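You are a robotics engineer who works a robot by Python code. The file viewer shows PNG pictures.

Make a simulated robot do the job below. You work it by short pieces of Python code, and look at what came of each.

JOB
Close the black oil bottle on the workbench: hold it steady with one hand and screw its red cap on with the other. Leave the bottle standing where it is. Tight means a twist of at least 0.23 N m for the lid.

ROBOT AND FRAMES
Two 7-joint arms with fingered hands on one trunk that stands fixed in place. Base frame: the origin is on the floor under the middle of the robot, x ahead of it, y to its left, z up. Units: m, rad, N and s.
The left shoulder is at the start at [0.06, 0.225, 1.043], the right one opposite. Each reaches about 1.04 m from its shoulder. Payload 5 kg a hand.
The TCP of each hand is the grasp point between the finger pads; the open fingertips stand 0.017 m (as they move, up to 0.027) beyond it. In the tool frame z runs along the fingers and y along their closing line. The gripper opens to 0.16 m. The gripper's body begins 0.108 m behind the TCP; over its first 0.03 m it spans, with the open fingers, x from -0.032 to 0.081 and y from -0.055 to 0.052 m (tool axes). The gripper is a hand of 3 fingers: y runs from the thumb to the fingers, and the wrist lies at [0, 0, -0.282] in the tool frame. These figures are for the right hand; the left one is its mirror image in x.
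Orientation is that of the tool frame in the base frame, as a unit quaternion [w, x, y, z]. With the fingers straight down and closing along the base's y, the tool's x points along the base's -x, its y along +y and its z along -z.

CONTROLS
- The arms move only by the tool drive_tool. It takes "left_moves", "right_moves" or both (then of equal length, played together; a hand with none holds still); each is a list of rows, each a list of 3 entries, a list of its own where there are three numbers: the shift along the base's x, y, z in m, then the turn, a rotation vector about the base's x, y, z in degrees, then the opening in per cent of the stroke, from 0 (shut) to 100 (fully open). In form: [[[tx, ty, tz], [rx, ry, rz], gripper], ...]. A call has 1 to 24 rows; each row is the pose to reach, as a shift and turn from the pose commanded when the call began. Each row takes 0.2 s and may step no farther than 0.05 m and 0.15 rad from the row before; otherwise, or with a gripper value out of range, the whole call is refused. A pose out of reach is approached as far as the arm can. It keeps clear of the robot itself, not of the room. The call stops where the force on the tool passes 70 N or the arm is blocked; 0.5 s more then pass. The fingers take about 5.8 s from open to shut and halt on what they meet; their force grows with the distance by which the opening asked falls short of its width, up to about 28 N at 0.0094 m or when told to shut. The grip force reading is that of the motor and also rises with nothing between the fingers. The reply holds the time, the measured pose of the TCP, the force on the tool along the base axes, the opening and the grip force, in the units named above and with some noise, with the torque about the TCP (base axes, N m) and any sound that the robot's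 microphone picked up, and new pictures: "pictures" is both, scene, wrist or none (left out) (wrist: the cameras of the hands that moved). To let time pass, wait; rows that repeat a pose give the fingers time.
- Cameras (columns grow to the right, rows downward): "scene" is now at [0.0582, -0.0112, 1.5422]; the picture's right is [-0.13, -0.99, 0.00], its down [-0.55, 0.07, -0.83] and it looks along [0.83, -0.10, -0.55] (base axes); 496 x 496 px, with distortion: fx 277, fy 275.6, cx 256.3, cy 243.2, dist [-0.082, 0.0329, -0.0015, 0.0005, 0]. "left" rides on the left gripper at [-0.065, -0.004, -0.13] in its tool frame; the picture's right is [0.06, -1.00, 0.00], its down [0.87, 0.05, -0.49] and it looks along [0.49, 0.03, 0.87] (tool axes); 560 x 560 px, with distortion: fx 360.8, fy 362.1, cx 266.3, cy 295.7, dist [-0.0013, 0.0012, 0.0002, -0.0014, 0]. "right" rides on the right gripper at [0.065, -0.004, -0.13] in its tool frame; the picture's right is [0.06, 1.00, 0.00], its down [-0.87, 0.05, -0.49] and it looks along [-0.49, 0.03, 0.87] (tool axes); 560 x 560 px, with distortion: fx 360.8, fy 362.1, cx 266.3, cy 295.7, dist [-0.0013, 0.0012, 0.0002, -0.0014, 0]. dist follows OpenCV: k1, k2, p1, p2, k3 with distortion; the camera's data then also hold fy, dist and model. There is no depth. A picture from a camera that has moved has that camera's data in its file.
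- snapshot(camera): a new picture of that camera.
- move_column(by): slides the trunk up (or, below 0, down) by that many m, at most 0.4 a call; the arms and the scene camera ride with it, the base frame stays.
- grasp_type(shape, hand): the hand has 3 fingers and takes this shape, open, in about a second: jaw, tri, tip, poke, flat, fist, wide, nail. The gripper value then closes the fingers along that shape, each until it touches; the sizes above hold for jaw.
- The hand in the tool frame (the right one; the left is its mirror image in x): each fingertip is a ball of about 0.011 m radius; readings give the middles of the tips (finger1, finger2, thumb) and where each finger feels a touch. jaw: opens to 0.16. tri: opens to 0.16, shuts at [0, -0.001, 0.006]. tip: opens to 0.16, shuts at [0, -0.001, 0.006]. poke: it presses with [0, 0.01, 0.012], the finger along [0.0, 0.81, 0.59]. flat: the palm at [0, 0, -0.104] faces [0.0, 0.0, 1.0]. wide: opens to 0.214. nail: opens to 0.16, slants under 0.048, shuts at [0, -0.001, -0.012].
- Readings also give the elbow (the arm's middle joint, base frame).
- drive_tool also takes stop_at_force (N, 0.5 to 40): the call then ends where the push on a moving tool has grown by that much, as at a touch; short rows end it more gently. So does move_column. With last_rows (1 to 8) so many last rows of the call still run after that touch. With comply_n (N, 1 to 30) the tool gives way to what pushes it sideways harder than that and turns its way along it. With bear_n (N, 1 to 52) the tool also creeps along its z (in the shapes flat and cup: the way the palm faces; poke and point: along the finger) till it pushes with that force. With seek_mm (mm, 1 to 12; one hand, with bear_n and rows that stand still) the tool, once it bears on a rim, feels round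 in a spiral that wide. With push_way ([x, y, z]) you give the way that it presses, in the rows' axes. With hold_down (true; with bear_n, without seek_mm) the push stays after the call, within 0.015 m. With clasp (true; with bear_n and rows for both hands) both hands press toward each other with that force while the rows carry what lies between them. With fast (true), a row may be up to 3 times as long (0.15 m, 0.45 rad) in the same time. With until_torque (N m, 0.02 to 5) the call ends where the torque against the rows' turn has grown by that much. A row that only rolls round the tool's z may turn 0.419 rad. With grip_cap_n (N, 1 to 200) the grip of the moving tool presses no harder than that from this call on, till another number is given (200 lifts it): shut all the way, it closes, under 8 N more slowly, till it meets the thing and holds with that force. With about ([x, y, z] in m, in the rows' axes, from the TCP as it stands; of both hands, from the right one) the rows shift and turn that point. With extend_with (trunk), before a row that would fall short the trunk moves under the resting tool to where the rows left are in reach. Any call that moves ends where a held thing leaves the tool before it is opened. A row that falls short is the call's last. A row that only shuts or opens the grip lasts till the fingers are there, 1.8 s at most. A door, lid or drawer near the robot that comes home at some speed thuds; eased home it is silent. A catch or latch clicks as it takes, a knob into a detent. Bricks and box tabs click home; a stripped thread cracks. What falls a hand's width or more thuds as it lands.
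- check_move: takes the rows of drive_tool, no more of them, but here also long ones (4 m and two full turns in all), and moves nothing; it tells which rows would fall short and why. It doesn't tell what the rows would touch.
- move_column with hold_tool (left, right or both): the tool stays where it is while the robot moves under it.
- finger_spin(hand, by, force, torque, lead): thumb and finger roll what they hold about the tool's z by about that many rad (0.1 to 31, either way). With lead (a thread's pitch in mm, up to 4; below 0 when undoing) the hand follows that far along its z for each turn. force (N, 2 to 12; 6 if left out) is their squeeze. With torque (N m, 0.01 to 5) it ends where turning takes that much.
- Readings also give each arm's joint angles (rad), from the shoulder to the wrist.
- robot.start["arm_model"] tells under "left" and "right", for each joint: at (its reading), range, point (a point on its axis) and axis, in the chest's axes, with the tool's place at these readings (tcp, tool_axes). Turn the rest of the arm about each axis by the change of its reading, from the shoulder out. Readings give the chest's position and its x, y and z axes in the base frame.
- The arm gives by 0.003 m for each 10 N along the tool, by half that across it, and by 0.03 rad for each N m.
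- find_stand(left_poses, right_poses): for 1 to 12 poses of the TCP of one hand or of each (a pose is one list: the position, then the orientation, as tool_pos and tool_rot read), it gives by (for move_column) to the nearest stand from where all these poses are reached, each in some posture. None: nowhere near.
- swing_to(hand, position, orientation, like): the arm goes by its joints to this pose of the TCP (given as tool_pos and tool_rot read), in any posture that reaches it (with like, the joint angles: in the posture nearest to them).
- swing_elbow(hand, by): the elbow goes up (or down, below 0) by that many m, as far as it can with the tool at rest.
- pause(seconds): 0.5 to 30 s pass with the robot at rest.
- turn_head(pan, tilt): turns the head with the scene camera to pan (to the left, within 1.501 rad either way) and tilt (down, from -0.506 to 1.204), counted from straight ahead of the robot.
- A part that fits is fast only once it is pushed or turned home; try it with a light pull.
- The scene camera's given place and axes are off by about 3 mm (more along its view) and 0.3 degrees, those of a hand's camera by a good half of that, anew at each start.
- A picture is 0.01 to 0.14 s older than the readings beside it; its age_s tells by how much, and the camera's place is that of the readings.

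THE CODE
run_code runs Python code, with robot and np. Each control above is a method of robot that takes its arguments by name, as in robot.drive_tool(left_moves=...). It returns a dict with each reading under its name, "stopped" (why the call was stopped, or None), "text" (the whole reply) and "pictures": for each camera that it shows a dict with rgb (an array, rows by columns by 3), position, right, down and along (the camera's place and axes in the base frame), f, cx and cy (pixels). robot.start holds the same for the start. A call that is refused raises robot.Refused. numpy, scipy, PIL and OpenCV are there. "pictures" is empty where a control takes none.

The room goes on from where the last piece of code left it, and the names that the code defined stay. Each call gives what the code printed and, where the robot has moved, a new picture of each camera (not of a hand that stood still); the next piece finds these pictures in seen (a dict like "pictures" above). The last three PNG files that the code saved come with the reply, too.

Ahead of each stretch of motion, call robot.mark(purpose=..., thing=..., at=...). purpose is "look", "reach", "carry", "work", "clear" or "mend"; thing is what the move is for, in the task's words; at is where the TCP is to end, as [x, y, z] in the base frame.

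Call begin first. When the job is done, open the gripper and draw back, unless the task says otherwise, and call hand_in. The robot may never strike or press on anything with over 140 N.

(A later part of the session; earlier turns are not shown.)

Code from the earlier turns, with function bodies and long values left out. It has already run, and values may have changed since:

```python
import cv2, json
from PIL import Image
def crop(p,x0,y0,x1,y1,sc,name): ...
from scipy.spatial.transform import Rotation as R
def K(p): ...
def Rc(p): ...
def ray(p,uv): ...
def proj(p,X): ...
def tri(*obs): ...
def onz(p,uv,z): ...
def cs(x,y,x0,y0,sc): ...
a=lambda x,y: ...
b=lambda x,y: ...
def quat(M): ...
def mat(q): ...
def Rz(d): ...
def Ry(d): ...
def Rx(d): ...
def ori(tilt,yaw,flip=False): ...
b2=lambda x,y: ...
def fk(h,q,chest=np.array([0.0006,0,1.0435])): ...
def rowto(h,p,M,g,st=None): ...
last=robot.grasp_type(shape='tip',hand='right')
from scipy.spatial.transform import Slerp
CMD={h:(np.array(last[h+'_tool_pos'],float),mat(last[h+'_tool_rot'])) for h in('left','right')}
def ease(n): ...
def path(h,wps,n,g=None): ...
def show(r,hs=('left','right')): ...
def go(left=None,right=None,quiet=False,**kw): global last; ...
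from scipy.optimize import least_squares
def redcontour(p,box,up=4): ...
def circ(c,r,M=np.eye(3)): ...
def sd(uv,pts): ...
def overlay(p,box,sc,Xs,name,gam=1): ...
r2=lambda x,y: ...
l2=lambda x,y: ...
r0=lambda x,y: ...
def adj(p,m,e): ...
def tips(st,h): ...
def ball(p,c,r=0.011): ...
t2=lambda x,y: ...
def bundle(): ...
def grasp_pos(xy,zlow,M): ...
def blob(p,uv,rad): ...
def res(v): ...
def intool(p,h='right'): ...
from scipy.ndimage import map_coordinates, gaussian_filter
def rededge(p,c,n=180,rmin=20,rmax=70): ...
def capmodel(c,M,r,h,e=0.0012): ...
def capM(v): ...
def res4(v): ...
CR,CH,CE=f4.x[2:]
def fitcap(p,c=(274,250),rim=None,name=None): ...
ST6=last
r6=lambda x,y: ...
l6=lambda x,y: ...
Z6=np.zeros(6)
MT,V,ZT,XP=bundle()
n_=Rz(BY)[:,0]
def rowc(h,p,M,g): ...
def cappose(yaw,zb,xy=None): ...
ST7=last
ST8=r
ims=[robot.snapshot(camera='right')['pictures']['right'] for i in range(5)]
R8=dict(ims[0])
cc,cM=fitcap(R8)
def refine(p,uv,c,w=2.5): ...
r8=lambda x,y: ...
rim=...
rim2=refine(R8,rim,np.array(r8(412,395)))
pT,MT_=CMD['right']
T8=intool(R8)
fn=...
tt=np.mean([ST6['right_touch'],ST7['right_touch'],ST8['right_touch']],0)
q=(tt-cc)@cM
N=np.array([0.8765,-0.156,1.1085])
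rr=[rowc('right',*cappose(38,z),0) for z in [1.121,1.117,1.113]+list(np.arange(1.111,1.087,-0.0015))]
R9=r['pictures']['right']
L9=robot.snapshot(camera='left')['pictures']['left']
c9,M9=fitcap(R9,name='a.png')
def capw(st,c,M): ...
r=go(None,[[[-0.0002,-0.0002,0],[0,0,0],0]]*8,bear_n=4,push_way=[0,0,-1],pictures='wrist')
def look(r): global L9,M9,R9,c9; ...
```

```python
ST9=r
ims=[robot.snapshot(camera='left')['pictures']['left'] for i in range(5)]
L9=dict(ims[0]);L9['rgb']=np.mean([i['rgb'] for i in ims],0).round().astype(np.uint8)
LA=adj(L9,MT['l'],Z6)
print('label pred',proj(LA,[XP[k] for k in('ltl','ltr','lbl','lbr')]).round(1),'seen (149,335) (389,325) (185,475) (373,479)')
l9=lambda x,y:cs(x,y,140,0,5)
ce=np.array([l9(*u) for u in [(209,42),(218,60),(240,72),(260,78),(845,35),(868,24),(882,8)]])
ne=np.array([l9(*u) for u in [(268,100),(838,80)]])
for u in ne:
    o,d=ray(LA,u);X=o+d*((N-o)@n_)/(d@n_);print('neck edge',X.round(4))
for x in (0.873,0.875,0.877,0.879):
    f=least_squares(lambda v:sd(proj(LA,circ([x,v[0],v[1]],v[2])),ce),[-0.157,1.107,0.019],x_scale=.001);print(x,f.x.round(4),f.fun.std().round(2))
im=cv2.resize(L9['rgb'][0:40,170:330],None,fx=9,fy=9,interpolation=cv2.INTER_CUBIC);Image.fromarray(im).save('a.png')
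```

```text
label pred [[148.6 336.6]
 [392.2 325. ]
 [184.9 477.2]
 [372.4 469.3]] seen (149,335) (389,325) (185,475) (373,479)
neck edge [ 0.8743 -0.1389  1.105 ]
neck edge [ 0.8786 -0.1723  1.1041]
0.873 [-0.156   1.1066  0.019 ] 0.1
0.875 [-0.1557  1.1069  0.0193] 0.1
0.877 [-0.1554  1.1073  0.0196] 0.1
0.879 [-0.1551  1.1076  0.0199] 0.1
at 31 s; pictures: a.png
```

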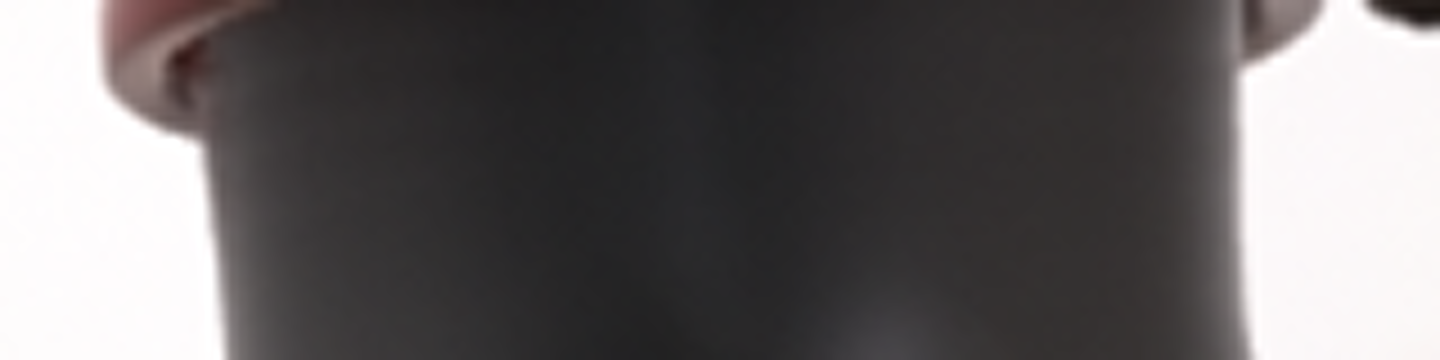

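```python
A=mat(last['right_tool_rot']);ab=A@(c9+M9[:,2]*0.008);print(ab)
def turnrows(deg,n,g=0,dz=0): return [[[0,0,float(dz*t)],[0,0,float(deg*t)],g] for t in ease(n)]
pe=np.array(last['right_tool_pos'])+ab-Rz(-98)@ab
robot.mark(purpose="work",thing="red cap",at=pe.tolist())
r=go(None,turnrows(-98,16),bear_n=4,push_way=[0,0,-1],about=ab.tolist(),until_torque=0.2,pictures='wrist');show(r,['left'])
look(r)
```

```text
[-7.63500403e-05  6.62246664e-03 -1.61827469e-02]
stopped None clock 36.5 chest [-0.0006, -0.0003, 1.1929]
  right_tool_pos: [0.869, -0.1549, 1.1307]
  right_tool_rot: [0.32, 0.485, 0.809, -0.091]
  right_wrist_force: [-0.4, 1.3, 4.4]
  right_wrist_torque: [0.0, -0.06, 0.05]
  right_grip_width: 0.0279
  right_finger_force: 11.6
  right_shape: tip
  right_fingertips: [[0.0148, 0.0269, 0.0066], [-0.0147, 0.021, 0.0058], [-0.0006, -0.0239, 0.0049]]
  right_touch: [[0.0111, 0.021, 0.0086], [-0.0095, 0.0195, 0.0149], [-0.0008, -0.0157, 0.006]]
  right_joint angles: [-0.572, 1.208, -0.764, 0.733, -0.609, 1.272, -0.499]
  right_elbow: [0.3976, -0.0892, 1.3638]
  right joints allow a turn about the tool's z of: [0.0, -2.618]
stopped None clock 36.5 chest [-0.0006, -0.0003, 1.1929]
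  left_tool_pos: [0.8679, -0.1572, 1.0223]
  left_tool_rot: [0.705, -0.045, 0.707, 0.043]
  left_wrist_force: [0.2, -1.0, 0.4]
  left_wrist_torque: [0.03, 0.02, -0.08]
  left_grip_width: 0.1084
  left_finger_force: 22.5
  left_shape: jaw
  left_fingertips: [[-0.0156, 0.0651, 0.0065], [0.0147, 0.0652, 0.006], [0.0002, -0.0685, 0.0049]]
  left_touch: [[-0.0152, 0.0588, 0.0075], [0.0153, 0.0572, 0.0066], [0.0001, -0.0591, 0.006]]
  left_joint angles: [-0.935, 1.695, -0.784, 1.035, 1.611, -0.902, 1.353]
  left_elbow: [0.3183, -0.0861, 1.2236]
cap bottom in tool [0.0115 0.0011 0.0218] tilt [-5.4 10.3] mad 0.43
(array([ 0.8755, -0.156 ,  1.107 ]), array([-0.005,  0.007,  1.   ]))
at 36 s; pictures: scene, right, a.png, b.png
```

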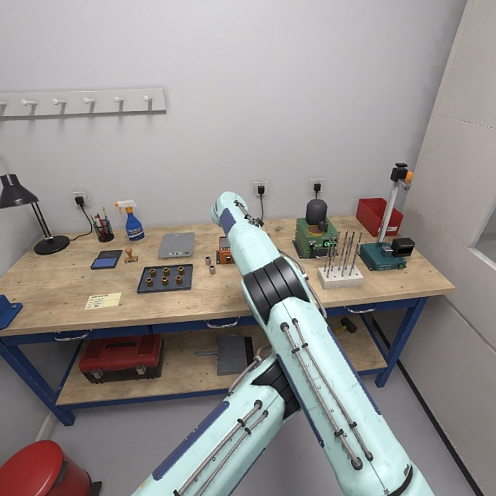

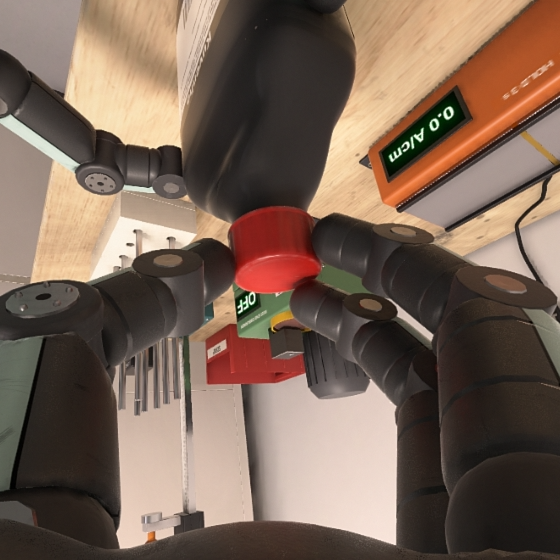

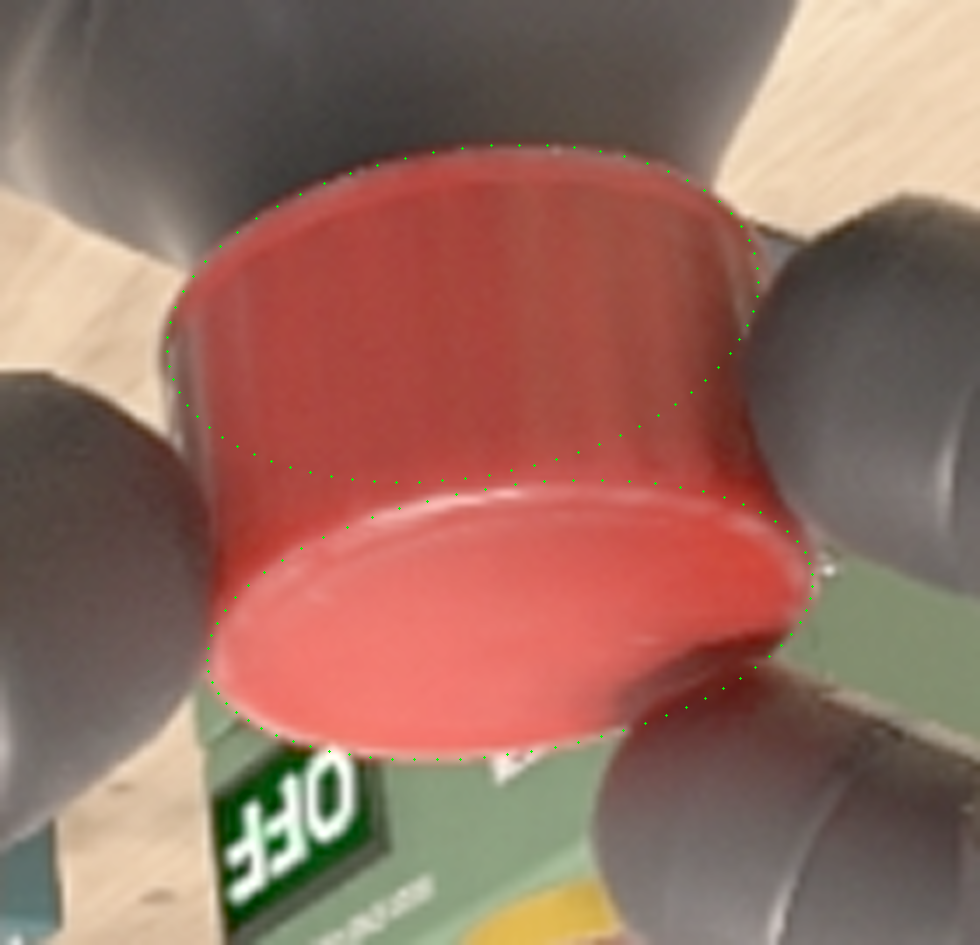

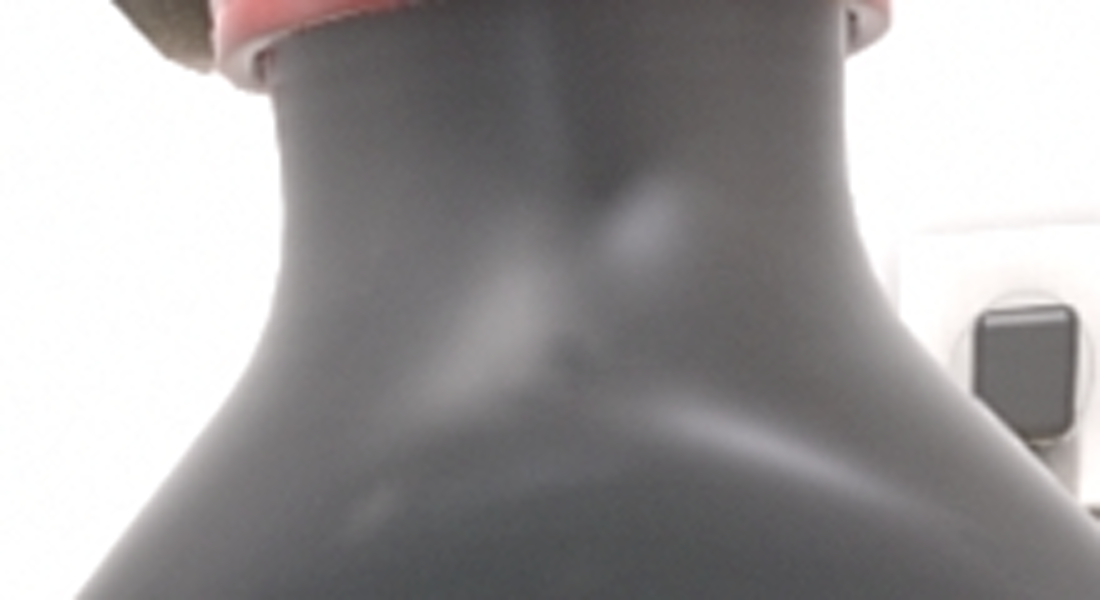

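```python
AX=np.array([0.8752,-0.1564]);TILT=33;Y0,Y1=54,-45
GC=np.array([0,0.001,0.0055])   # cap axis between the tips, tool frame
def gpose(yaw,zc):
    M=ori(TILT,yaw);return np.r_[AX,zc]-M@GC,M
def yawof(M): return np.degrees(np.arctan2(-M[0,1],M[1,1]))
def backrows(zc,n=15,g=33,lift=0.001):
    p0=np.array(last['right_tool_pos'])-[0,0,lift];M0=mat(last['right_tool_rot']);y0=yawof(M0)
    CMD['right']=(p0,M0);c=np.r_[AX,0]
    pa,Ma=Rz(-y0)@(p0+[0,0,lift]-c),Rz(-y0)@M0;pb,Mb=gpose(0,zc);pb=pb-c
    sl=Slerp([0,1],R.from_matrix([Ma,Mb]));rows=[[[0,0,0],[0,0,0],g]]
    for t in np.clip(ease(n),0,1):
        Z=Rz(y0+(Y0-y0)*t);rows.append(rowc('right',c+Z@(pa+(pb-pa)*t),Z@sl(t).as_matrix(),g))
    return rows
def segd(r):
    a0=np.array([0.06,-0.225,r['chest position'][2]]);a1=np.array(r['right_elbow']);e=np.array(r['left_elbow'])
    t=np.clip((e-a0)@(a1-a0)/((a1-a0)@(a1-a0)),0,1);return np.linalg.norm(a0+t*(a1-a0)-e).round(3)
print(segd(last),yawof(mat(last['right_tool_rot'])))
ZB=1.1062
rr=backrows(ZB+0.012,n=18)
c=robot.check_move(right_moves=rr);print(c['text'])
if 'every row is in reach' in c['text']:
    robot.mark(purpose="reach",thing="red cap",at=gpose(Y0,ZB+0.012)[0].tolist())
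    r=go(None,rr,pictures='wrist');show(r,['left']);look(r)
    print('tips in cap frame',((np.array(last['right_fingertips'])-c9)@M9).round(4))
```

```text
0.101 -58.65827436896589
every row is in reach
right fingertips at the last pose, as now bent (base frame): [[0.846, -0.152, 1.107], [0.866, -0.135, 1.124], [0.895, -0.172, 1.117]]
stopped None clock 42.2 chest [-0.0003, -0.0005, 1.1928]
  right_tool_pos: [0.8741, -0.1596, 1.1212]
  right_tool_rot: [0.252, -0.436, 0.855, 0.124]
  right_wrist_force: [0.1, -0.2, -0.2]
  right_wrist_torque: [0.01, 0.01, 0.0]
  right_grip_width: 0.054
  right_finger_force: 0.0
  right_shape: tip
  right_fingertips: [[0.0146, 0.0369, 0.0059], [-0.0153, 0.0368, 0.0055], [0.0007, -0.0385, 0.0048]]
  right_joint angles: [0.087, 1.061, 0.321, 0.606, -0.572, 1.372, -2.892]
  right_elbow: [0.4318, -0.3011, 1.3398]
  right joints allow a turn about the tool's z of: [6.283, -0.175]
stopped None clock 42.2 chest [-0.0003, -0.0005, 1.1928]
  left_tool_pos: [0.868, -0.1572, 1.0222]
  left_tool_rot: [0.704, -0.045, 0.707, 0.044]
  left_wrist_force: [-1.9, -0.9, 0.3]
  left_wrist_torque: [-0.02, -0.02, -0.04]
  left_grip_width: 0.1084
  left_finger_force: 22.6
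  left_shape: jaw
  left_fingertips: [[-0.0156, 0.0651, 0.0065], [0.0147, 0.0652, 0.006], [0.0002, -0.0685, 0.0049]]
  left_touch: [[-0.0151, 0.0582, 0.007], [0.0156, 0.0571, 0.0075], [-0.0001, -0.059, 0.0054]]
  left_joint angles: [-0.935, 1.693, -0.784, 1.035, 1.611, -0.902, 1.353]
  left_elbow: [0.3183, -0.0861, 1.2236]
cap bottom in tool [ 0.0071 -0.      0.0118] tilt [4.9 7.4] mad 0.22
(array([ 0.8745, -0.1594,  1.1074]), array([0.025, 0.02 , 0.999]))
tips in cap frame [[-0.0097  0.0369  0.0001]
 [ 0.0148  0.0372  0.0173]
 [ 0.0014 -0.0383  0.01  ]]
at 42 s; pictures: scene, right, a.png, b.png
```

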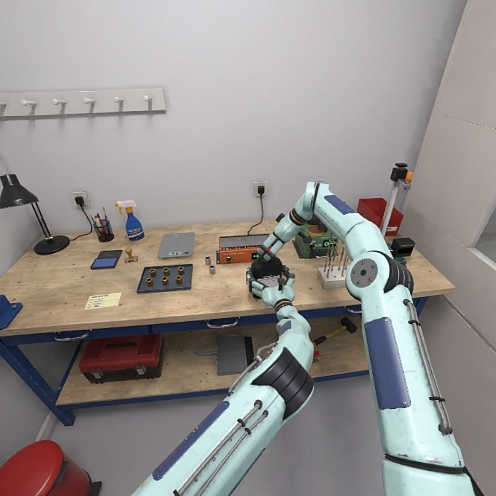

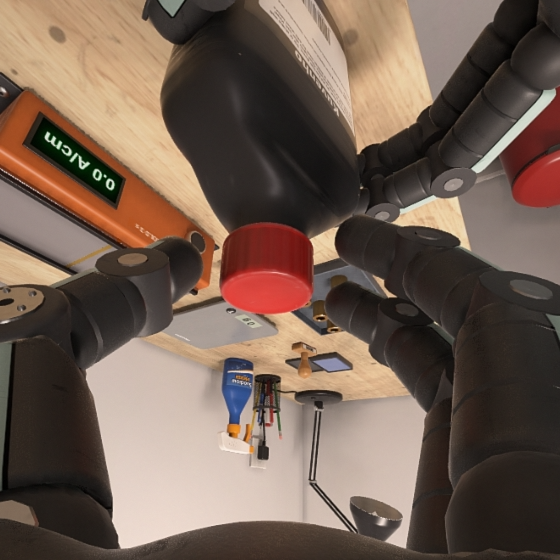

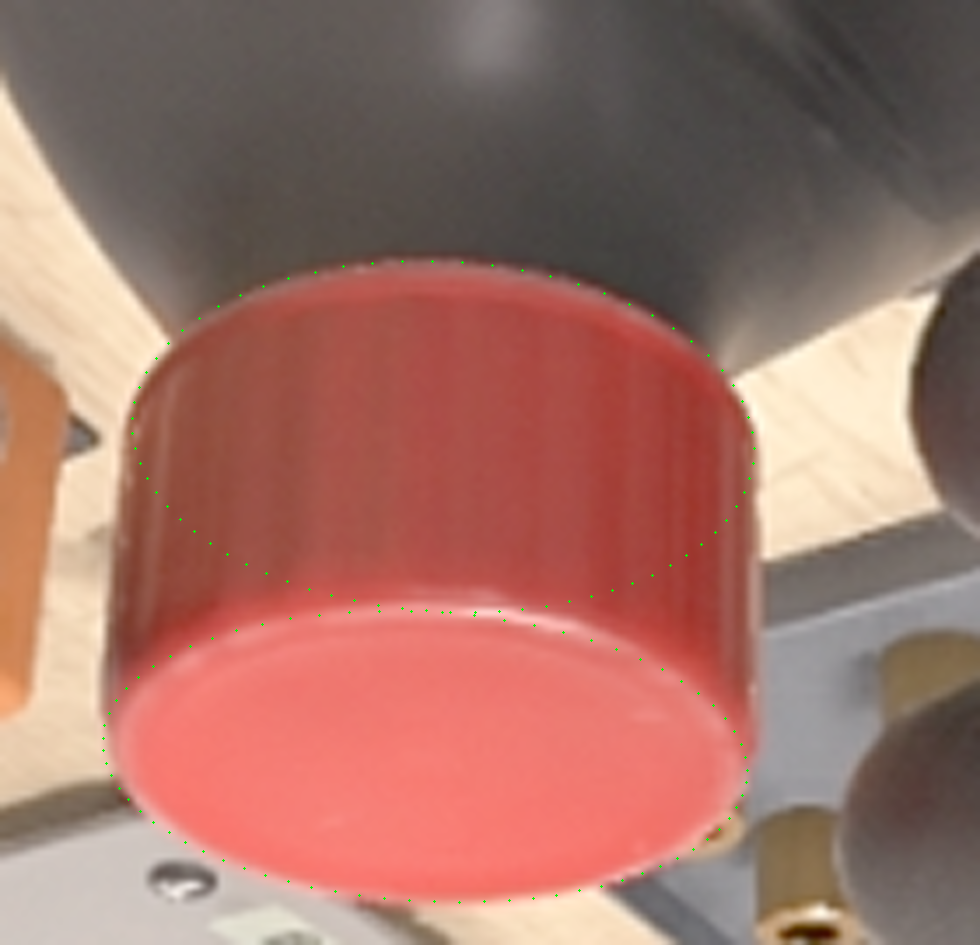

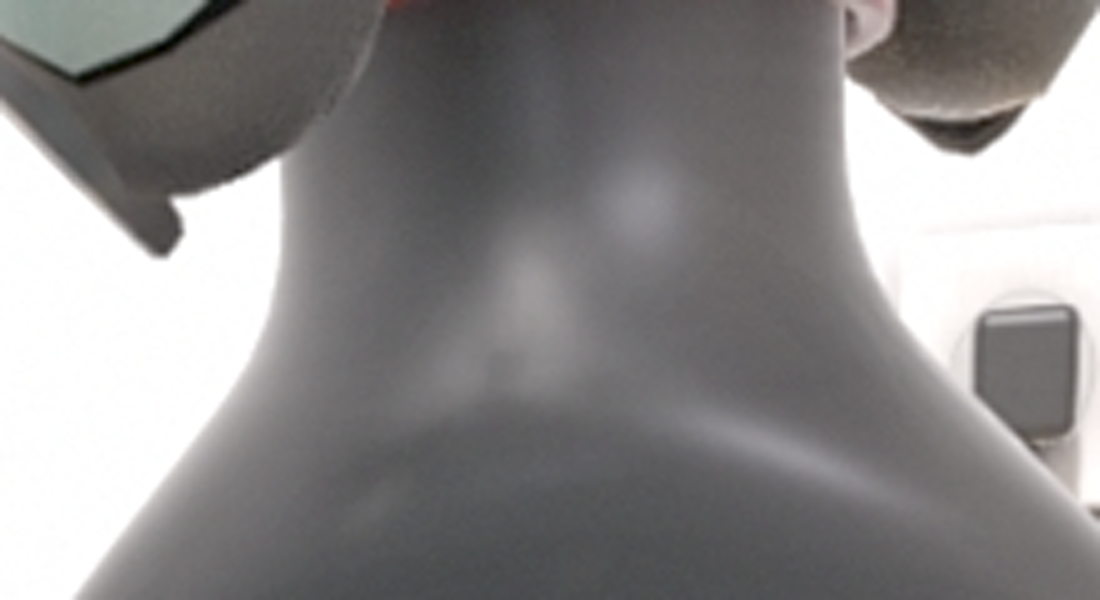

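```python
CR*=1.016;CH*=1.016
AX=np.array([0.876,-0.1574])
def stroke(zc,tq=0.3,cap=22):
    global r
    p,M=gpose(Y0,zc)
    r=go(None,[rowc('right',p,M,28),rowc('right',p,M,0)],grip_cap_n=cap)
    A=mat(r['right_tool_rot']);ab=A@GC;y0=yawof(A)
    robot.mark(purpose="work",thing="red cap",at=gpose(Y1,zc)[0].tolist())
    r=go(None,turnrows(Y1-Y0,16),bear_n=3,push_way=[0,0,-1],about=ab.tolist(),until_torque=tq,pictures='wrist');show(r,['left'])
    print('turned',y0-yawof(mat(r['right_tool_rot'])),'elbow gap',segd(r));look(r)
    print('tips in cap frame',((np.array(last['right_fingertips'])-c9)@M9).round(4))
stroke(ZB+0.0138)
```

```text
stopped None clock 44.1 chest [-0.0001, -0.0005, 1.1928]
  right_tool_pos: [0.874, -0.1611, 1.1231]
  right_tool_rot: [0.251, -0.436, 0.855, 0.125]
  right_wrist_force: [0.9, 1.1, 0.1]
  right_wrist_torque: [-0.05, 0.09, 0.02]
  right_grip_width: 0.0323
  right_finger_force: 16.0
  right_shape: tip
  right_fingertips: [[0.0152, 0.023, 0.0058], [-0.0144, 0.0258, 0.0054], [-0.0004, -0.0279, 0.0047]]
  right_touch: [[0.012, 0.0169, 0.0081], [-0.012, 0.0185, 0.0038], [0.0013, -0.0187, 0.004]]
  right_joint angles: [0.086, 1.063, 0.319, 0.597, -0.574, 1.382, -2.896]
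  right_elbow: [0.4295, -0.2995, 1.3377]
  right joints allow a turn about the tool's z of: [6.283, -0.175]
stopped None clock 47.7 chest [-0.0003, -0.0001, 1.1929]
  right_tool_pos: [0.8721, -0.1563, 1.1222]
  right_tool_rot: [0.259, 0.37, 0.886, -0.108]
  right_wrist_force: [-1.0, 4.1, 2.6]
  right_wrist_torque: [0.07, 0.0, 0.08]
  right_grip_width: 0.0317
  right_finger_force: 21.9
  right_shape: tip
  right_fingertips: [[0.0155, 0.025, 0.0057], [-0.0144, 0.0258, 0.0054], [0.0007, -0.0275, 0.004]]
  right_touch: [[0.0119, 0.0179, 0.0077], [-0.0112, 0.02, 0.0039], [-0.0008, -0.0178, 0.0038]]
  right_joint angles: [-0.449, 1.21, -0.553, 0.579, -0.737, 1.419, -0.876]
  right_elbow: [0.4184, -0.1222, 1.3487]
  right joints allow a turn about the tool's z of: [0.0, -2.094]
stopped None clock 47.7 chest [-0.0003, -0.0001, 1.1929]
  left_tool_pos: [0.868, -0.1571, 1.0223]
  left_tool_rot: [0.704, -0.046, 0.708, 0.044]
  left_wrist_force: [-0.4, -1.9, 0.2]
  left_wrist_torque: [0.05, 0.02, -0.07]
  left_grip_width: 0.1082
  left_finger_force: 22.0
  left_shape: jaw
  left_fingertips: [[-0.0156, 0.0651, 0.0065], [0.0147, 0.0652, 0.006], [0.0002, -0.0685, 0.0049]]
  left_touch: [[-0.0149, 0.0566, 0.0065], [0.0146, 0.0564, 0.0069], [0.0005, -0.0585, 0.0061]]
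  left_joint angles: [-0.935, 1.693, -0.784, 1.035, 1.609, -0.902, 1.353]
  left_elbow: [0.318, -0.0862, 1.2222]
turned 99.27886806194316 elbow gap 0.104
cap bottom in tool [0.0054 0.0011 0.0168] tilt [3.2 4.9] mad 0.19
(array([ 0.8761, -0.1588,  1.1051]), array([0.   , 0.018, 1.   ]))
tips in cap frame [[-0.0146  0.0238  0.0044]
 [ 0.0107  0.0245  0.0205]
 [-0.0027 -0.0288  0.013 ]]
at 48 s; pictures: scene, right, a.png, b.png
```

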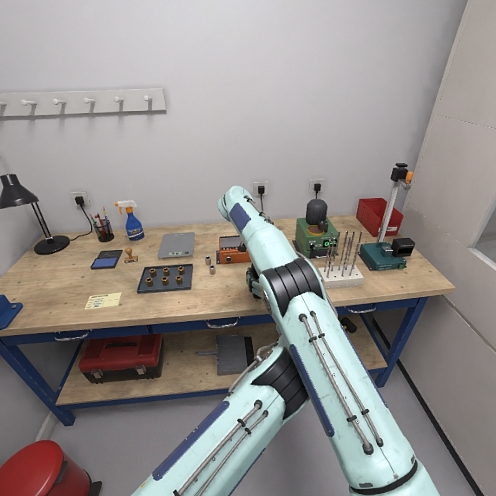

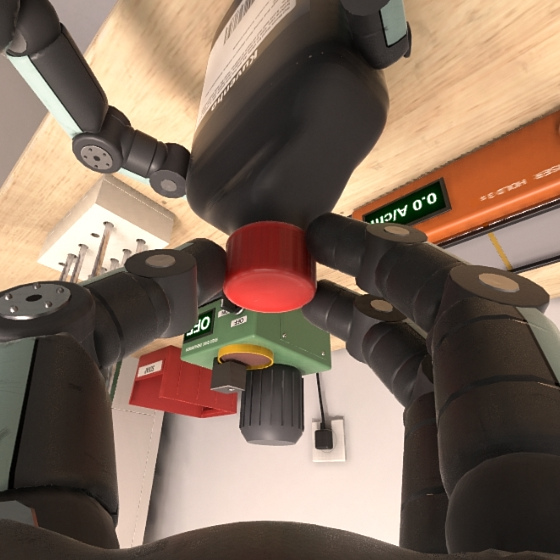

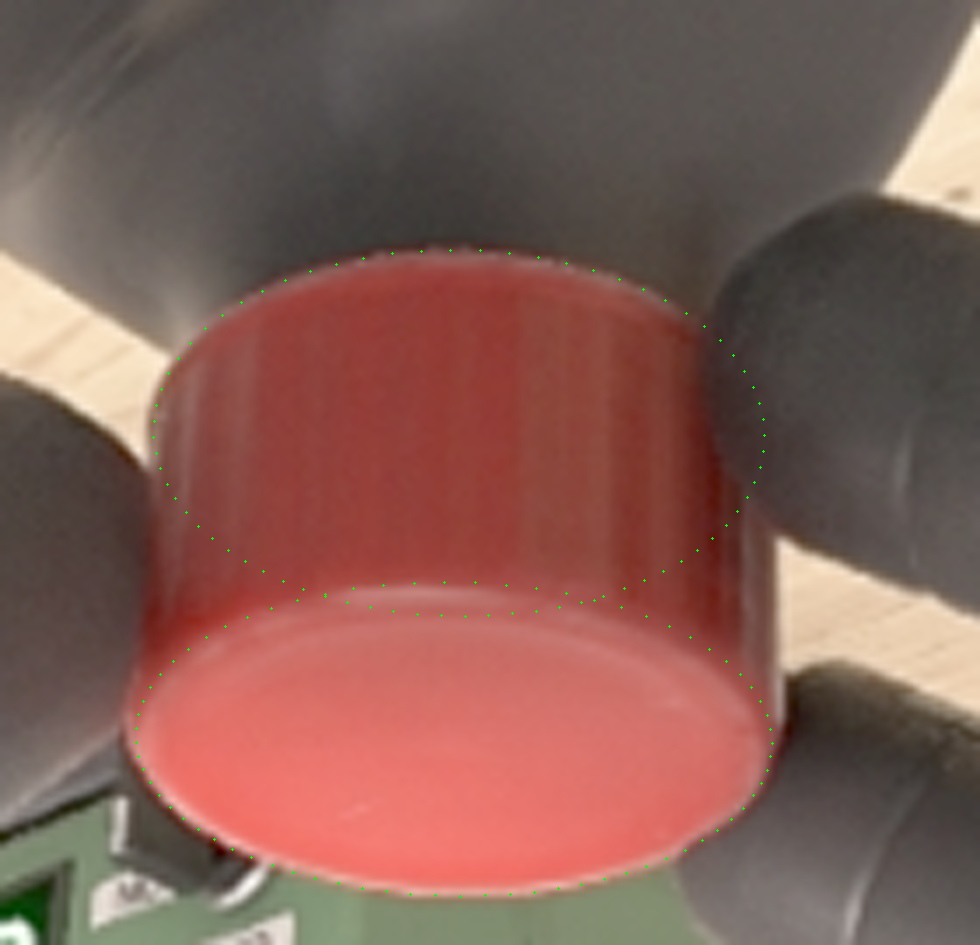

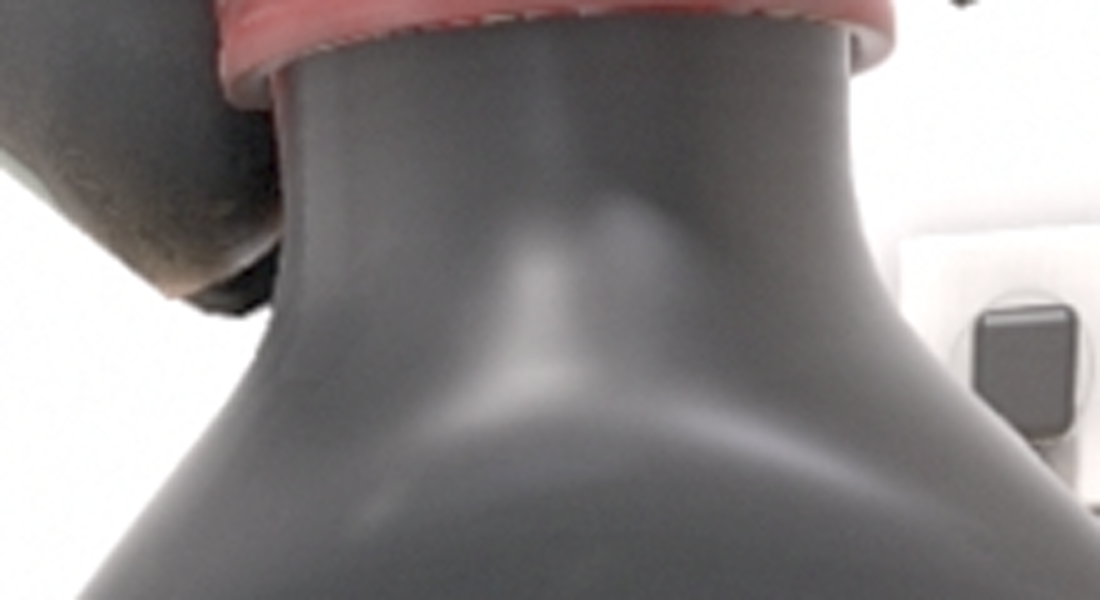

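```python
def turnrows(deg,n,g=0,sh=(0,0.0012,0)): return [[[float(k*t) for k in sh],[0,0,float(deg*t)],g] for t in ease(n)]
def cycle(tq=0.16,cap=14):
    global r,ZB
    ZB-=0.0009;zc=ZB+0.0142
    rr=backrows(zc,n=16,lift=0.0015)
    robot.mark(purpose="reach",thing="red cap",at=gpose(Y0,zc)[0].tolist())
    r=go(None,rr,quiet=True,pictures='wrist')
    c,M=fitcap(r['pictures']['right']);t=((np.array(r['right_fingertips'])-c)@M);print(r['stopped'],r['right_tool_pos'],capw(r,c,M),t.round(4))
    if r['stopped'] or abs(t[2,0])>0.005 or abs(t[2,1]+0.0395)>0.004 or abs(t[2,2]-0.013)>0.004: print('CHECK');return False
    r=go(None,[[[0,0,0],[0,0,0],0]],grip_cap_n=cap,quiet=True);print(r['right_wrist_force'],r['right_wrist_torque'],r['right_finger_force'],r.get('right_touch'))
    A=mat(r['right_tool_rot']);ab=A@GC;y0=yawof(A)
    robot.mark(purpose="work",thing="red cap",at=gpose(Y1,zc)[0].tolist())
    r=go(None,turnrows(Y1-Y0,20),bear_n=3,push_way=[0,0,-1],about=ab.tolist(),until_torque=tq,pictures='wrist')
    print('left',r['left_wrist_force'],r['left_wrist_torque'],'turned',y0-yawof(mat(r['right_tool_rot'])),'elbow gap',segd(r));look(r)
    print('tips in cap frame',((np.array(last['right_fingertips'])-c9)@M9).round(4))
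    return not r['stopped']
AX=np.array([0.8765,-0.1568])
cycle()
```

```text
cap bottom in tool [0.0077 0.0019 0.0171] tilt [5.1 7.2] mad 0.21
None [0.8748, -0.1609, 1.1236] (array([ 0.8751, -0.1575,  1.105 ]), array([0.015, 0.007, 1.   ])) [[-0.012   0.0348  0.0047]
 [ 0.0132  0.0357  0.0204]
 [-0.0002 -0.0399  0.0147]]
[-0.6, 1.2, -0.4] [0.0, 0.01, 0.02] 11.3 [[0.0106, 0.0188, 0.0076], [-0.0115, 0.019, 0.0047], [0.0013, -0.0177, 0.0024]]
stopped stopped in row 13 (right hand): the torque grew by the amount asked; the commanded pose is now the measured one clock 58.3 chest [-0.0001, -0.0, 1.1928]
  right_tool_pos: [0.8729, -0.1579, 1.122]
  right_tool_rot: [0.285, 0.025, 0.958, -0.012]
  right_wrist_force: [-0.1, -0.2, 2.0]
  right_wrist_torque: [0.03, 0.02, 0.0]
  right_grip_width: 0.0334
  right_finger_force: 14.0
  right_shape: tip
  right_fingertips: [[0.0147, 0.0265, 0.006], [-0.0149, 0.0263, 0.006], [-0.0004, -0.0282, 0.0042]]
  right_touch: [[0.0115, 0.0186, 0.008], [-0.0124, 0.0179, 0.0041], [0.0009, -0.0171, 0.003]]
  right_joint angles: [-0.298, 0.873, -0.211, 1.11, -0.66, 0.801, -1.346]
  right_elbow: [0.3794, -0.219, 1.4371]
  right joints allow a turn about the tool's z of: [5.061, -1.745]
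  stopped in row 13 (right hand): the torque grew by the amount asked; the commanded pose is now the measured one
left [-0.3, -2.0, -0.2] [-0.01, -0.03, -0.01] turned 57.28606165332299 elbow gap 0.191
cap bottom in tool [0.0069 0.001  0.018 ] tilt [4.3 5.2] mad 0.27
(array([ 0.877 , -0.1572,  1.1031]), array([-0.017,  0.004,  1.   ]))
tips in cap frame [[-0.0131  0.0254  0.0059]
 [ 0.012   0.0254  0.0216]
 [-0.0011 -0.0292  0.0158]]
at 58 s; pictures: scene, right, left, a.png, b.png
```

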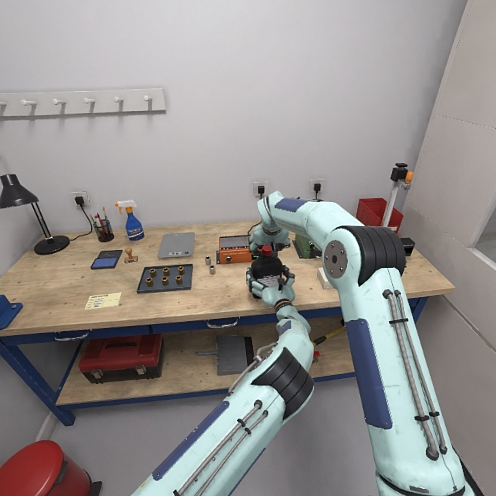

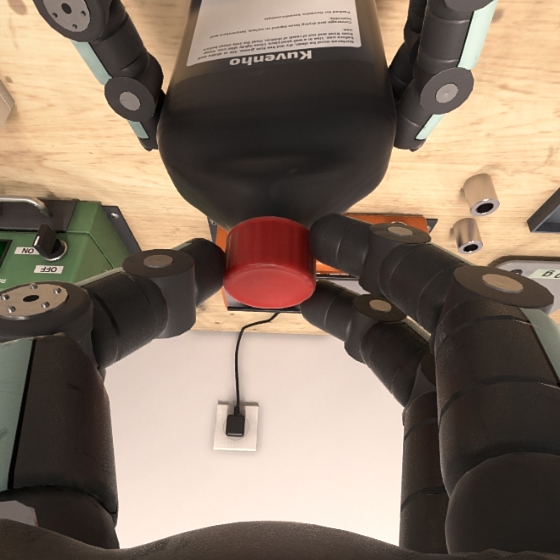

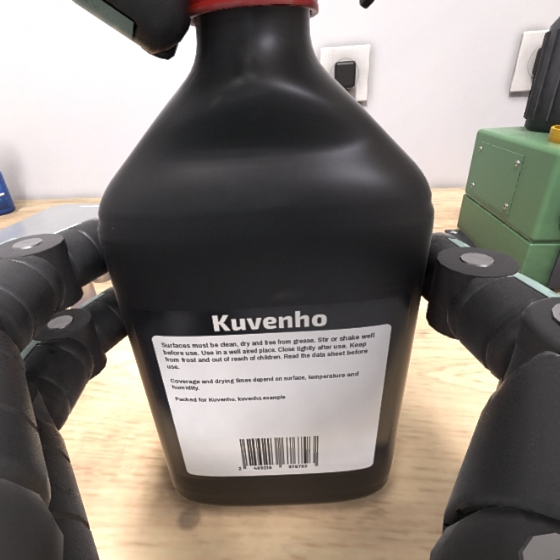

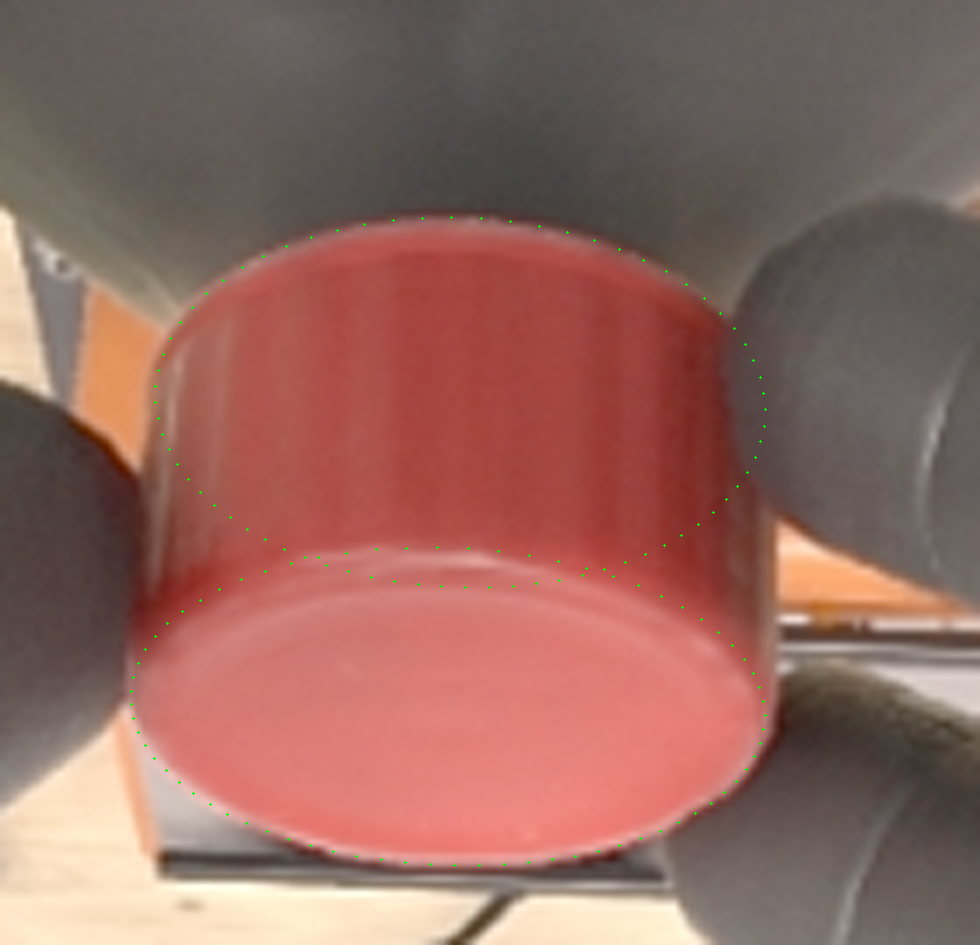

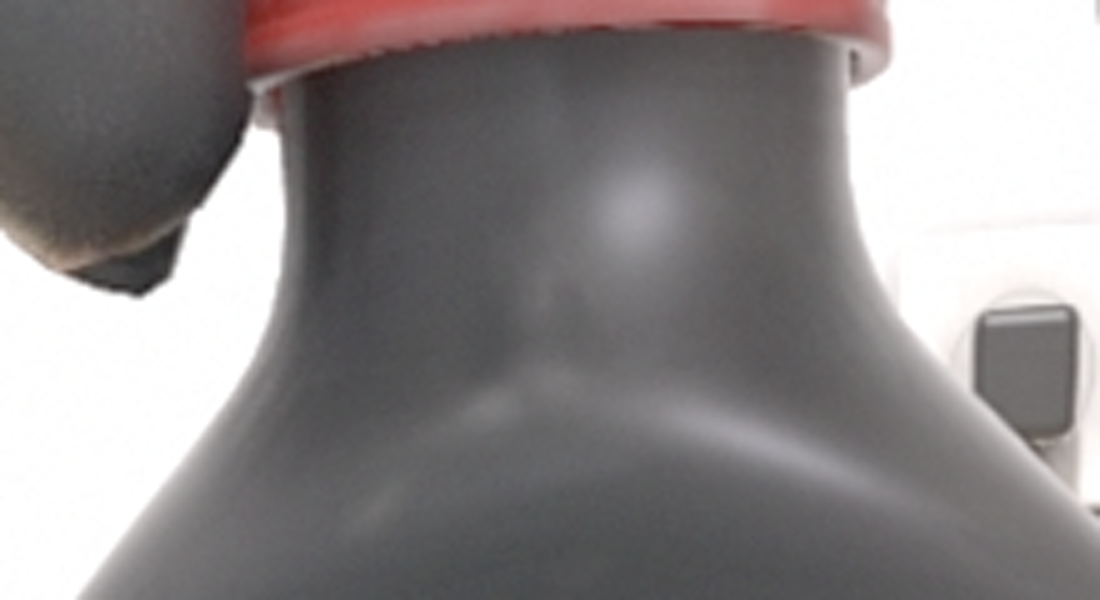

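```python
RA,LA9=R9,L9
def tighten(deg,n,tq):
    global r
    A=mat(last['right_tool_rot']);ab=A@(c9+M9[:,2]*0.014);y0=yawof(A)
    robot.mark(purpose="work",thing="red cap",at=(np.array(last['right_tool_pos'])+ab-Rz(-deg)@ab).tolist())
    r=go(None,[[[0,0,0],[0,0,-deg*(i+1)/n],0] for i in range(n)],about=ab.tolist(),until_torque=tq,grip_cap_n=24,pictures='wrist')
    print('left',r['left_wrist_force'],r['left_wrist_torque'],'turned',y0-yawof(mat(r['right_tool_rot'])));look(r)
tighten(24,20,0.33)
```

```text
stopped stopped in row 12 (right hand): the torque grew by the amount asked; the commanded pose is now the measured one clock 63.0 chest [-0.0002, -0.0006, 1.1928]
  right_tool_pos: [0.8734, -0.1589, 1.1211]
  right_tool_rot: [0.281, 0.118, 0.952, -0.041]
  right_wrist_force: [1.8, -0.9, 0.4]
  right_wrist_torque: [0.02, 0.05, 0.19]
  right_grip_width: 0.0335
  right_finger_force: 24.3
  right_shape: tip
  right_fingertips: [[0.0146, 0.0249, 0.0048], [-0.0155, 0.0256, 0.0061], [-0.0004, -0.0282, 0.0042]]
  right_touch: [[0.0115, 0.0198, 0.0089], [-0.0116, 0.018, 0.0033], [-0.0004, -0.0191, 0.0048]]
  right_joint angles: [-0.386, 0.934, -0.326, 1.04, -0.693, 0.899, -1.148]
  right_elbow: [0.3811, -0.1841, 1.4286]
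  right joints allow a turn about the tool's z of: [4.712, -1.92]
  stopped in row 12 (right hand): the torque grew by the amount asked; the commanded pose is now the measured one
left [-1.3, 1.7, 0.9] [-0.04, -0.01, -0.21] turned 11.191734425623984
cap bottom in tool [0.007  0.0012 0.0176] tilt [5.5 5.8] mad 0.22
(array([ 0.8772, -0.1589,  1.1025]), array([-0.007, -0.013,  1.   ]))
at 63 s; pictures: scene, right, a.png, b.png
```

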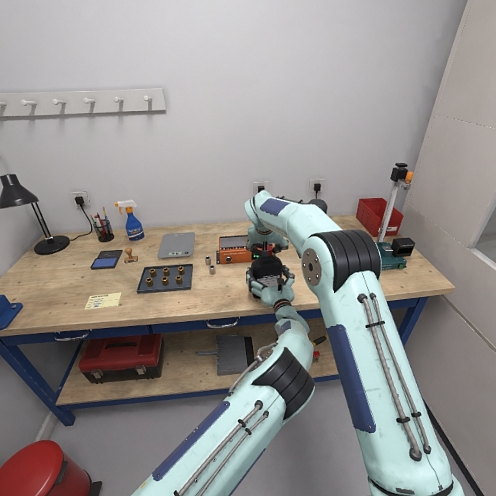

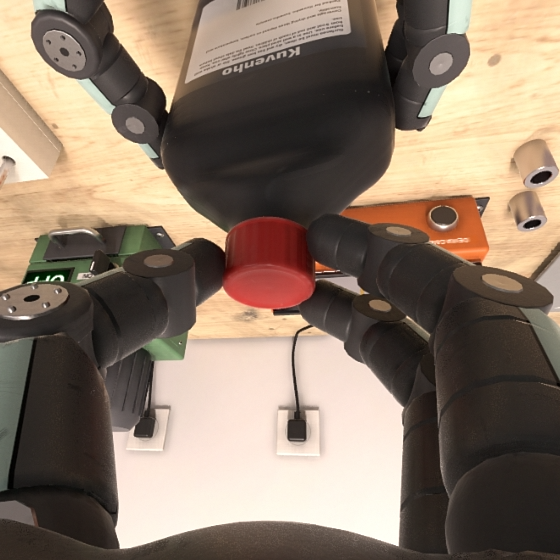

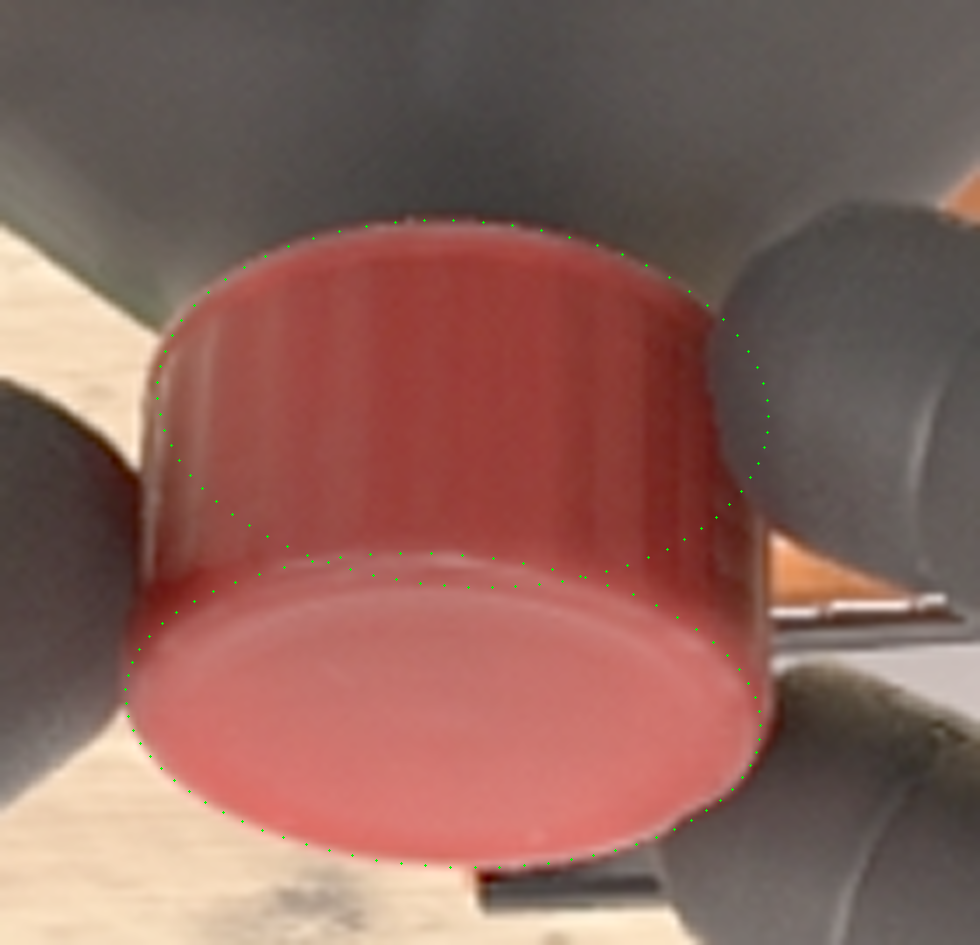

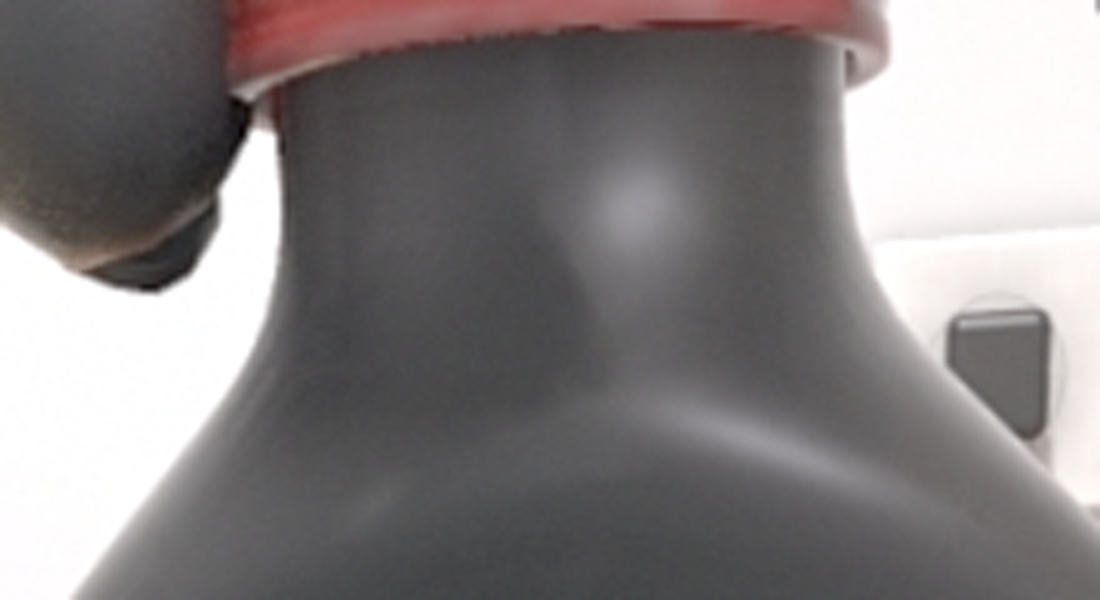

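```python
tighten(3,4,0.25)
```

```text
stopped None clock 64.2 chest [-0.0003, -0.0004, 1.1928]
  right_tool_pos: [0.8733, -0.1568, 1.1228]
  right_tool_rot: [0.281, 0.14, 0.948, -0.049]
  right_wrist_force: [1.1, -1.7, 0.2]
  right_wrist_torque: [-0.04, 0.06, 0.35]
  right_grip_width: 0.0334
  right_finger_force: 24.0
  right_shape: tip
  right_fingertips: [[0.0146, 0.0249, 0.0048], [-0.0155, 0.0256, 0.0061], [-0.0004, -0.0282, 0.0042]]
  right_touch: [[0.0111, 0.0199, 0.008], [-0.0121, 0.0185, 0.0038], [-0.0009, -0.0192, 0.0046]]
  right_joint angles: [-0.405, 0.948, -0.351, 1.03, -0.7, 0.918, -1.101]
  right_elbow: [0.3864, -0.1794, 1.4296]
  right joints allow a turn about the tool's z of: [4.538, -2.094]
left [-1.2, 1.3, 1.1] [-0.02, -0.01, -0.37] turned 2.713418842951434
cap bottom in tool [0.0067 0.001  0.0178] tilt [5.3 5.6] mad 0.24
(array([ 0.8775, -0.1573,  1.1042]), array([-0.011, -0.005,  1.   ]))
at 64 s; pictures: scene, left, a.png, b.png
```

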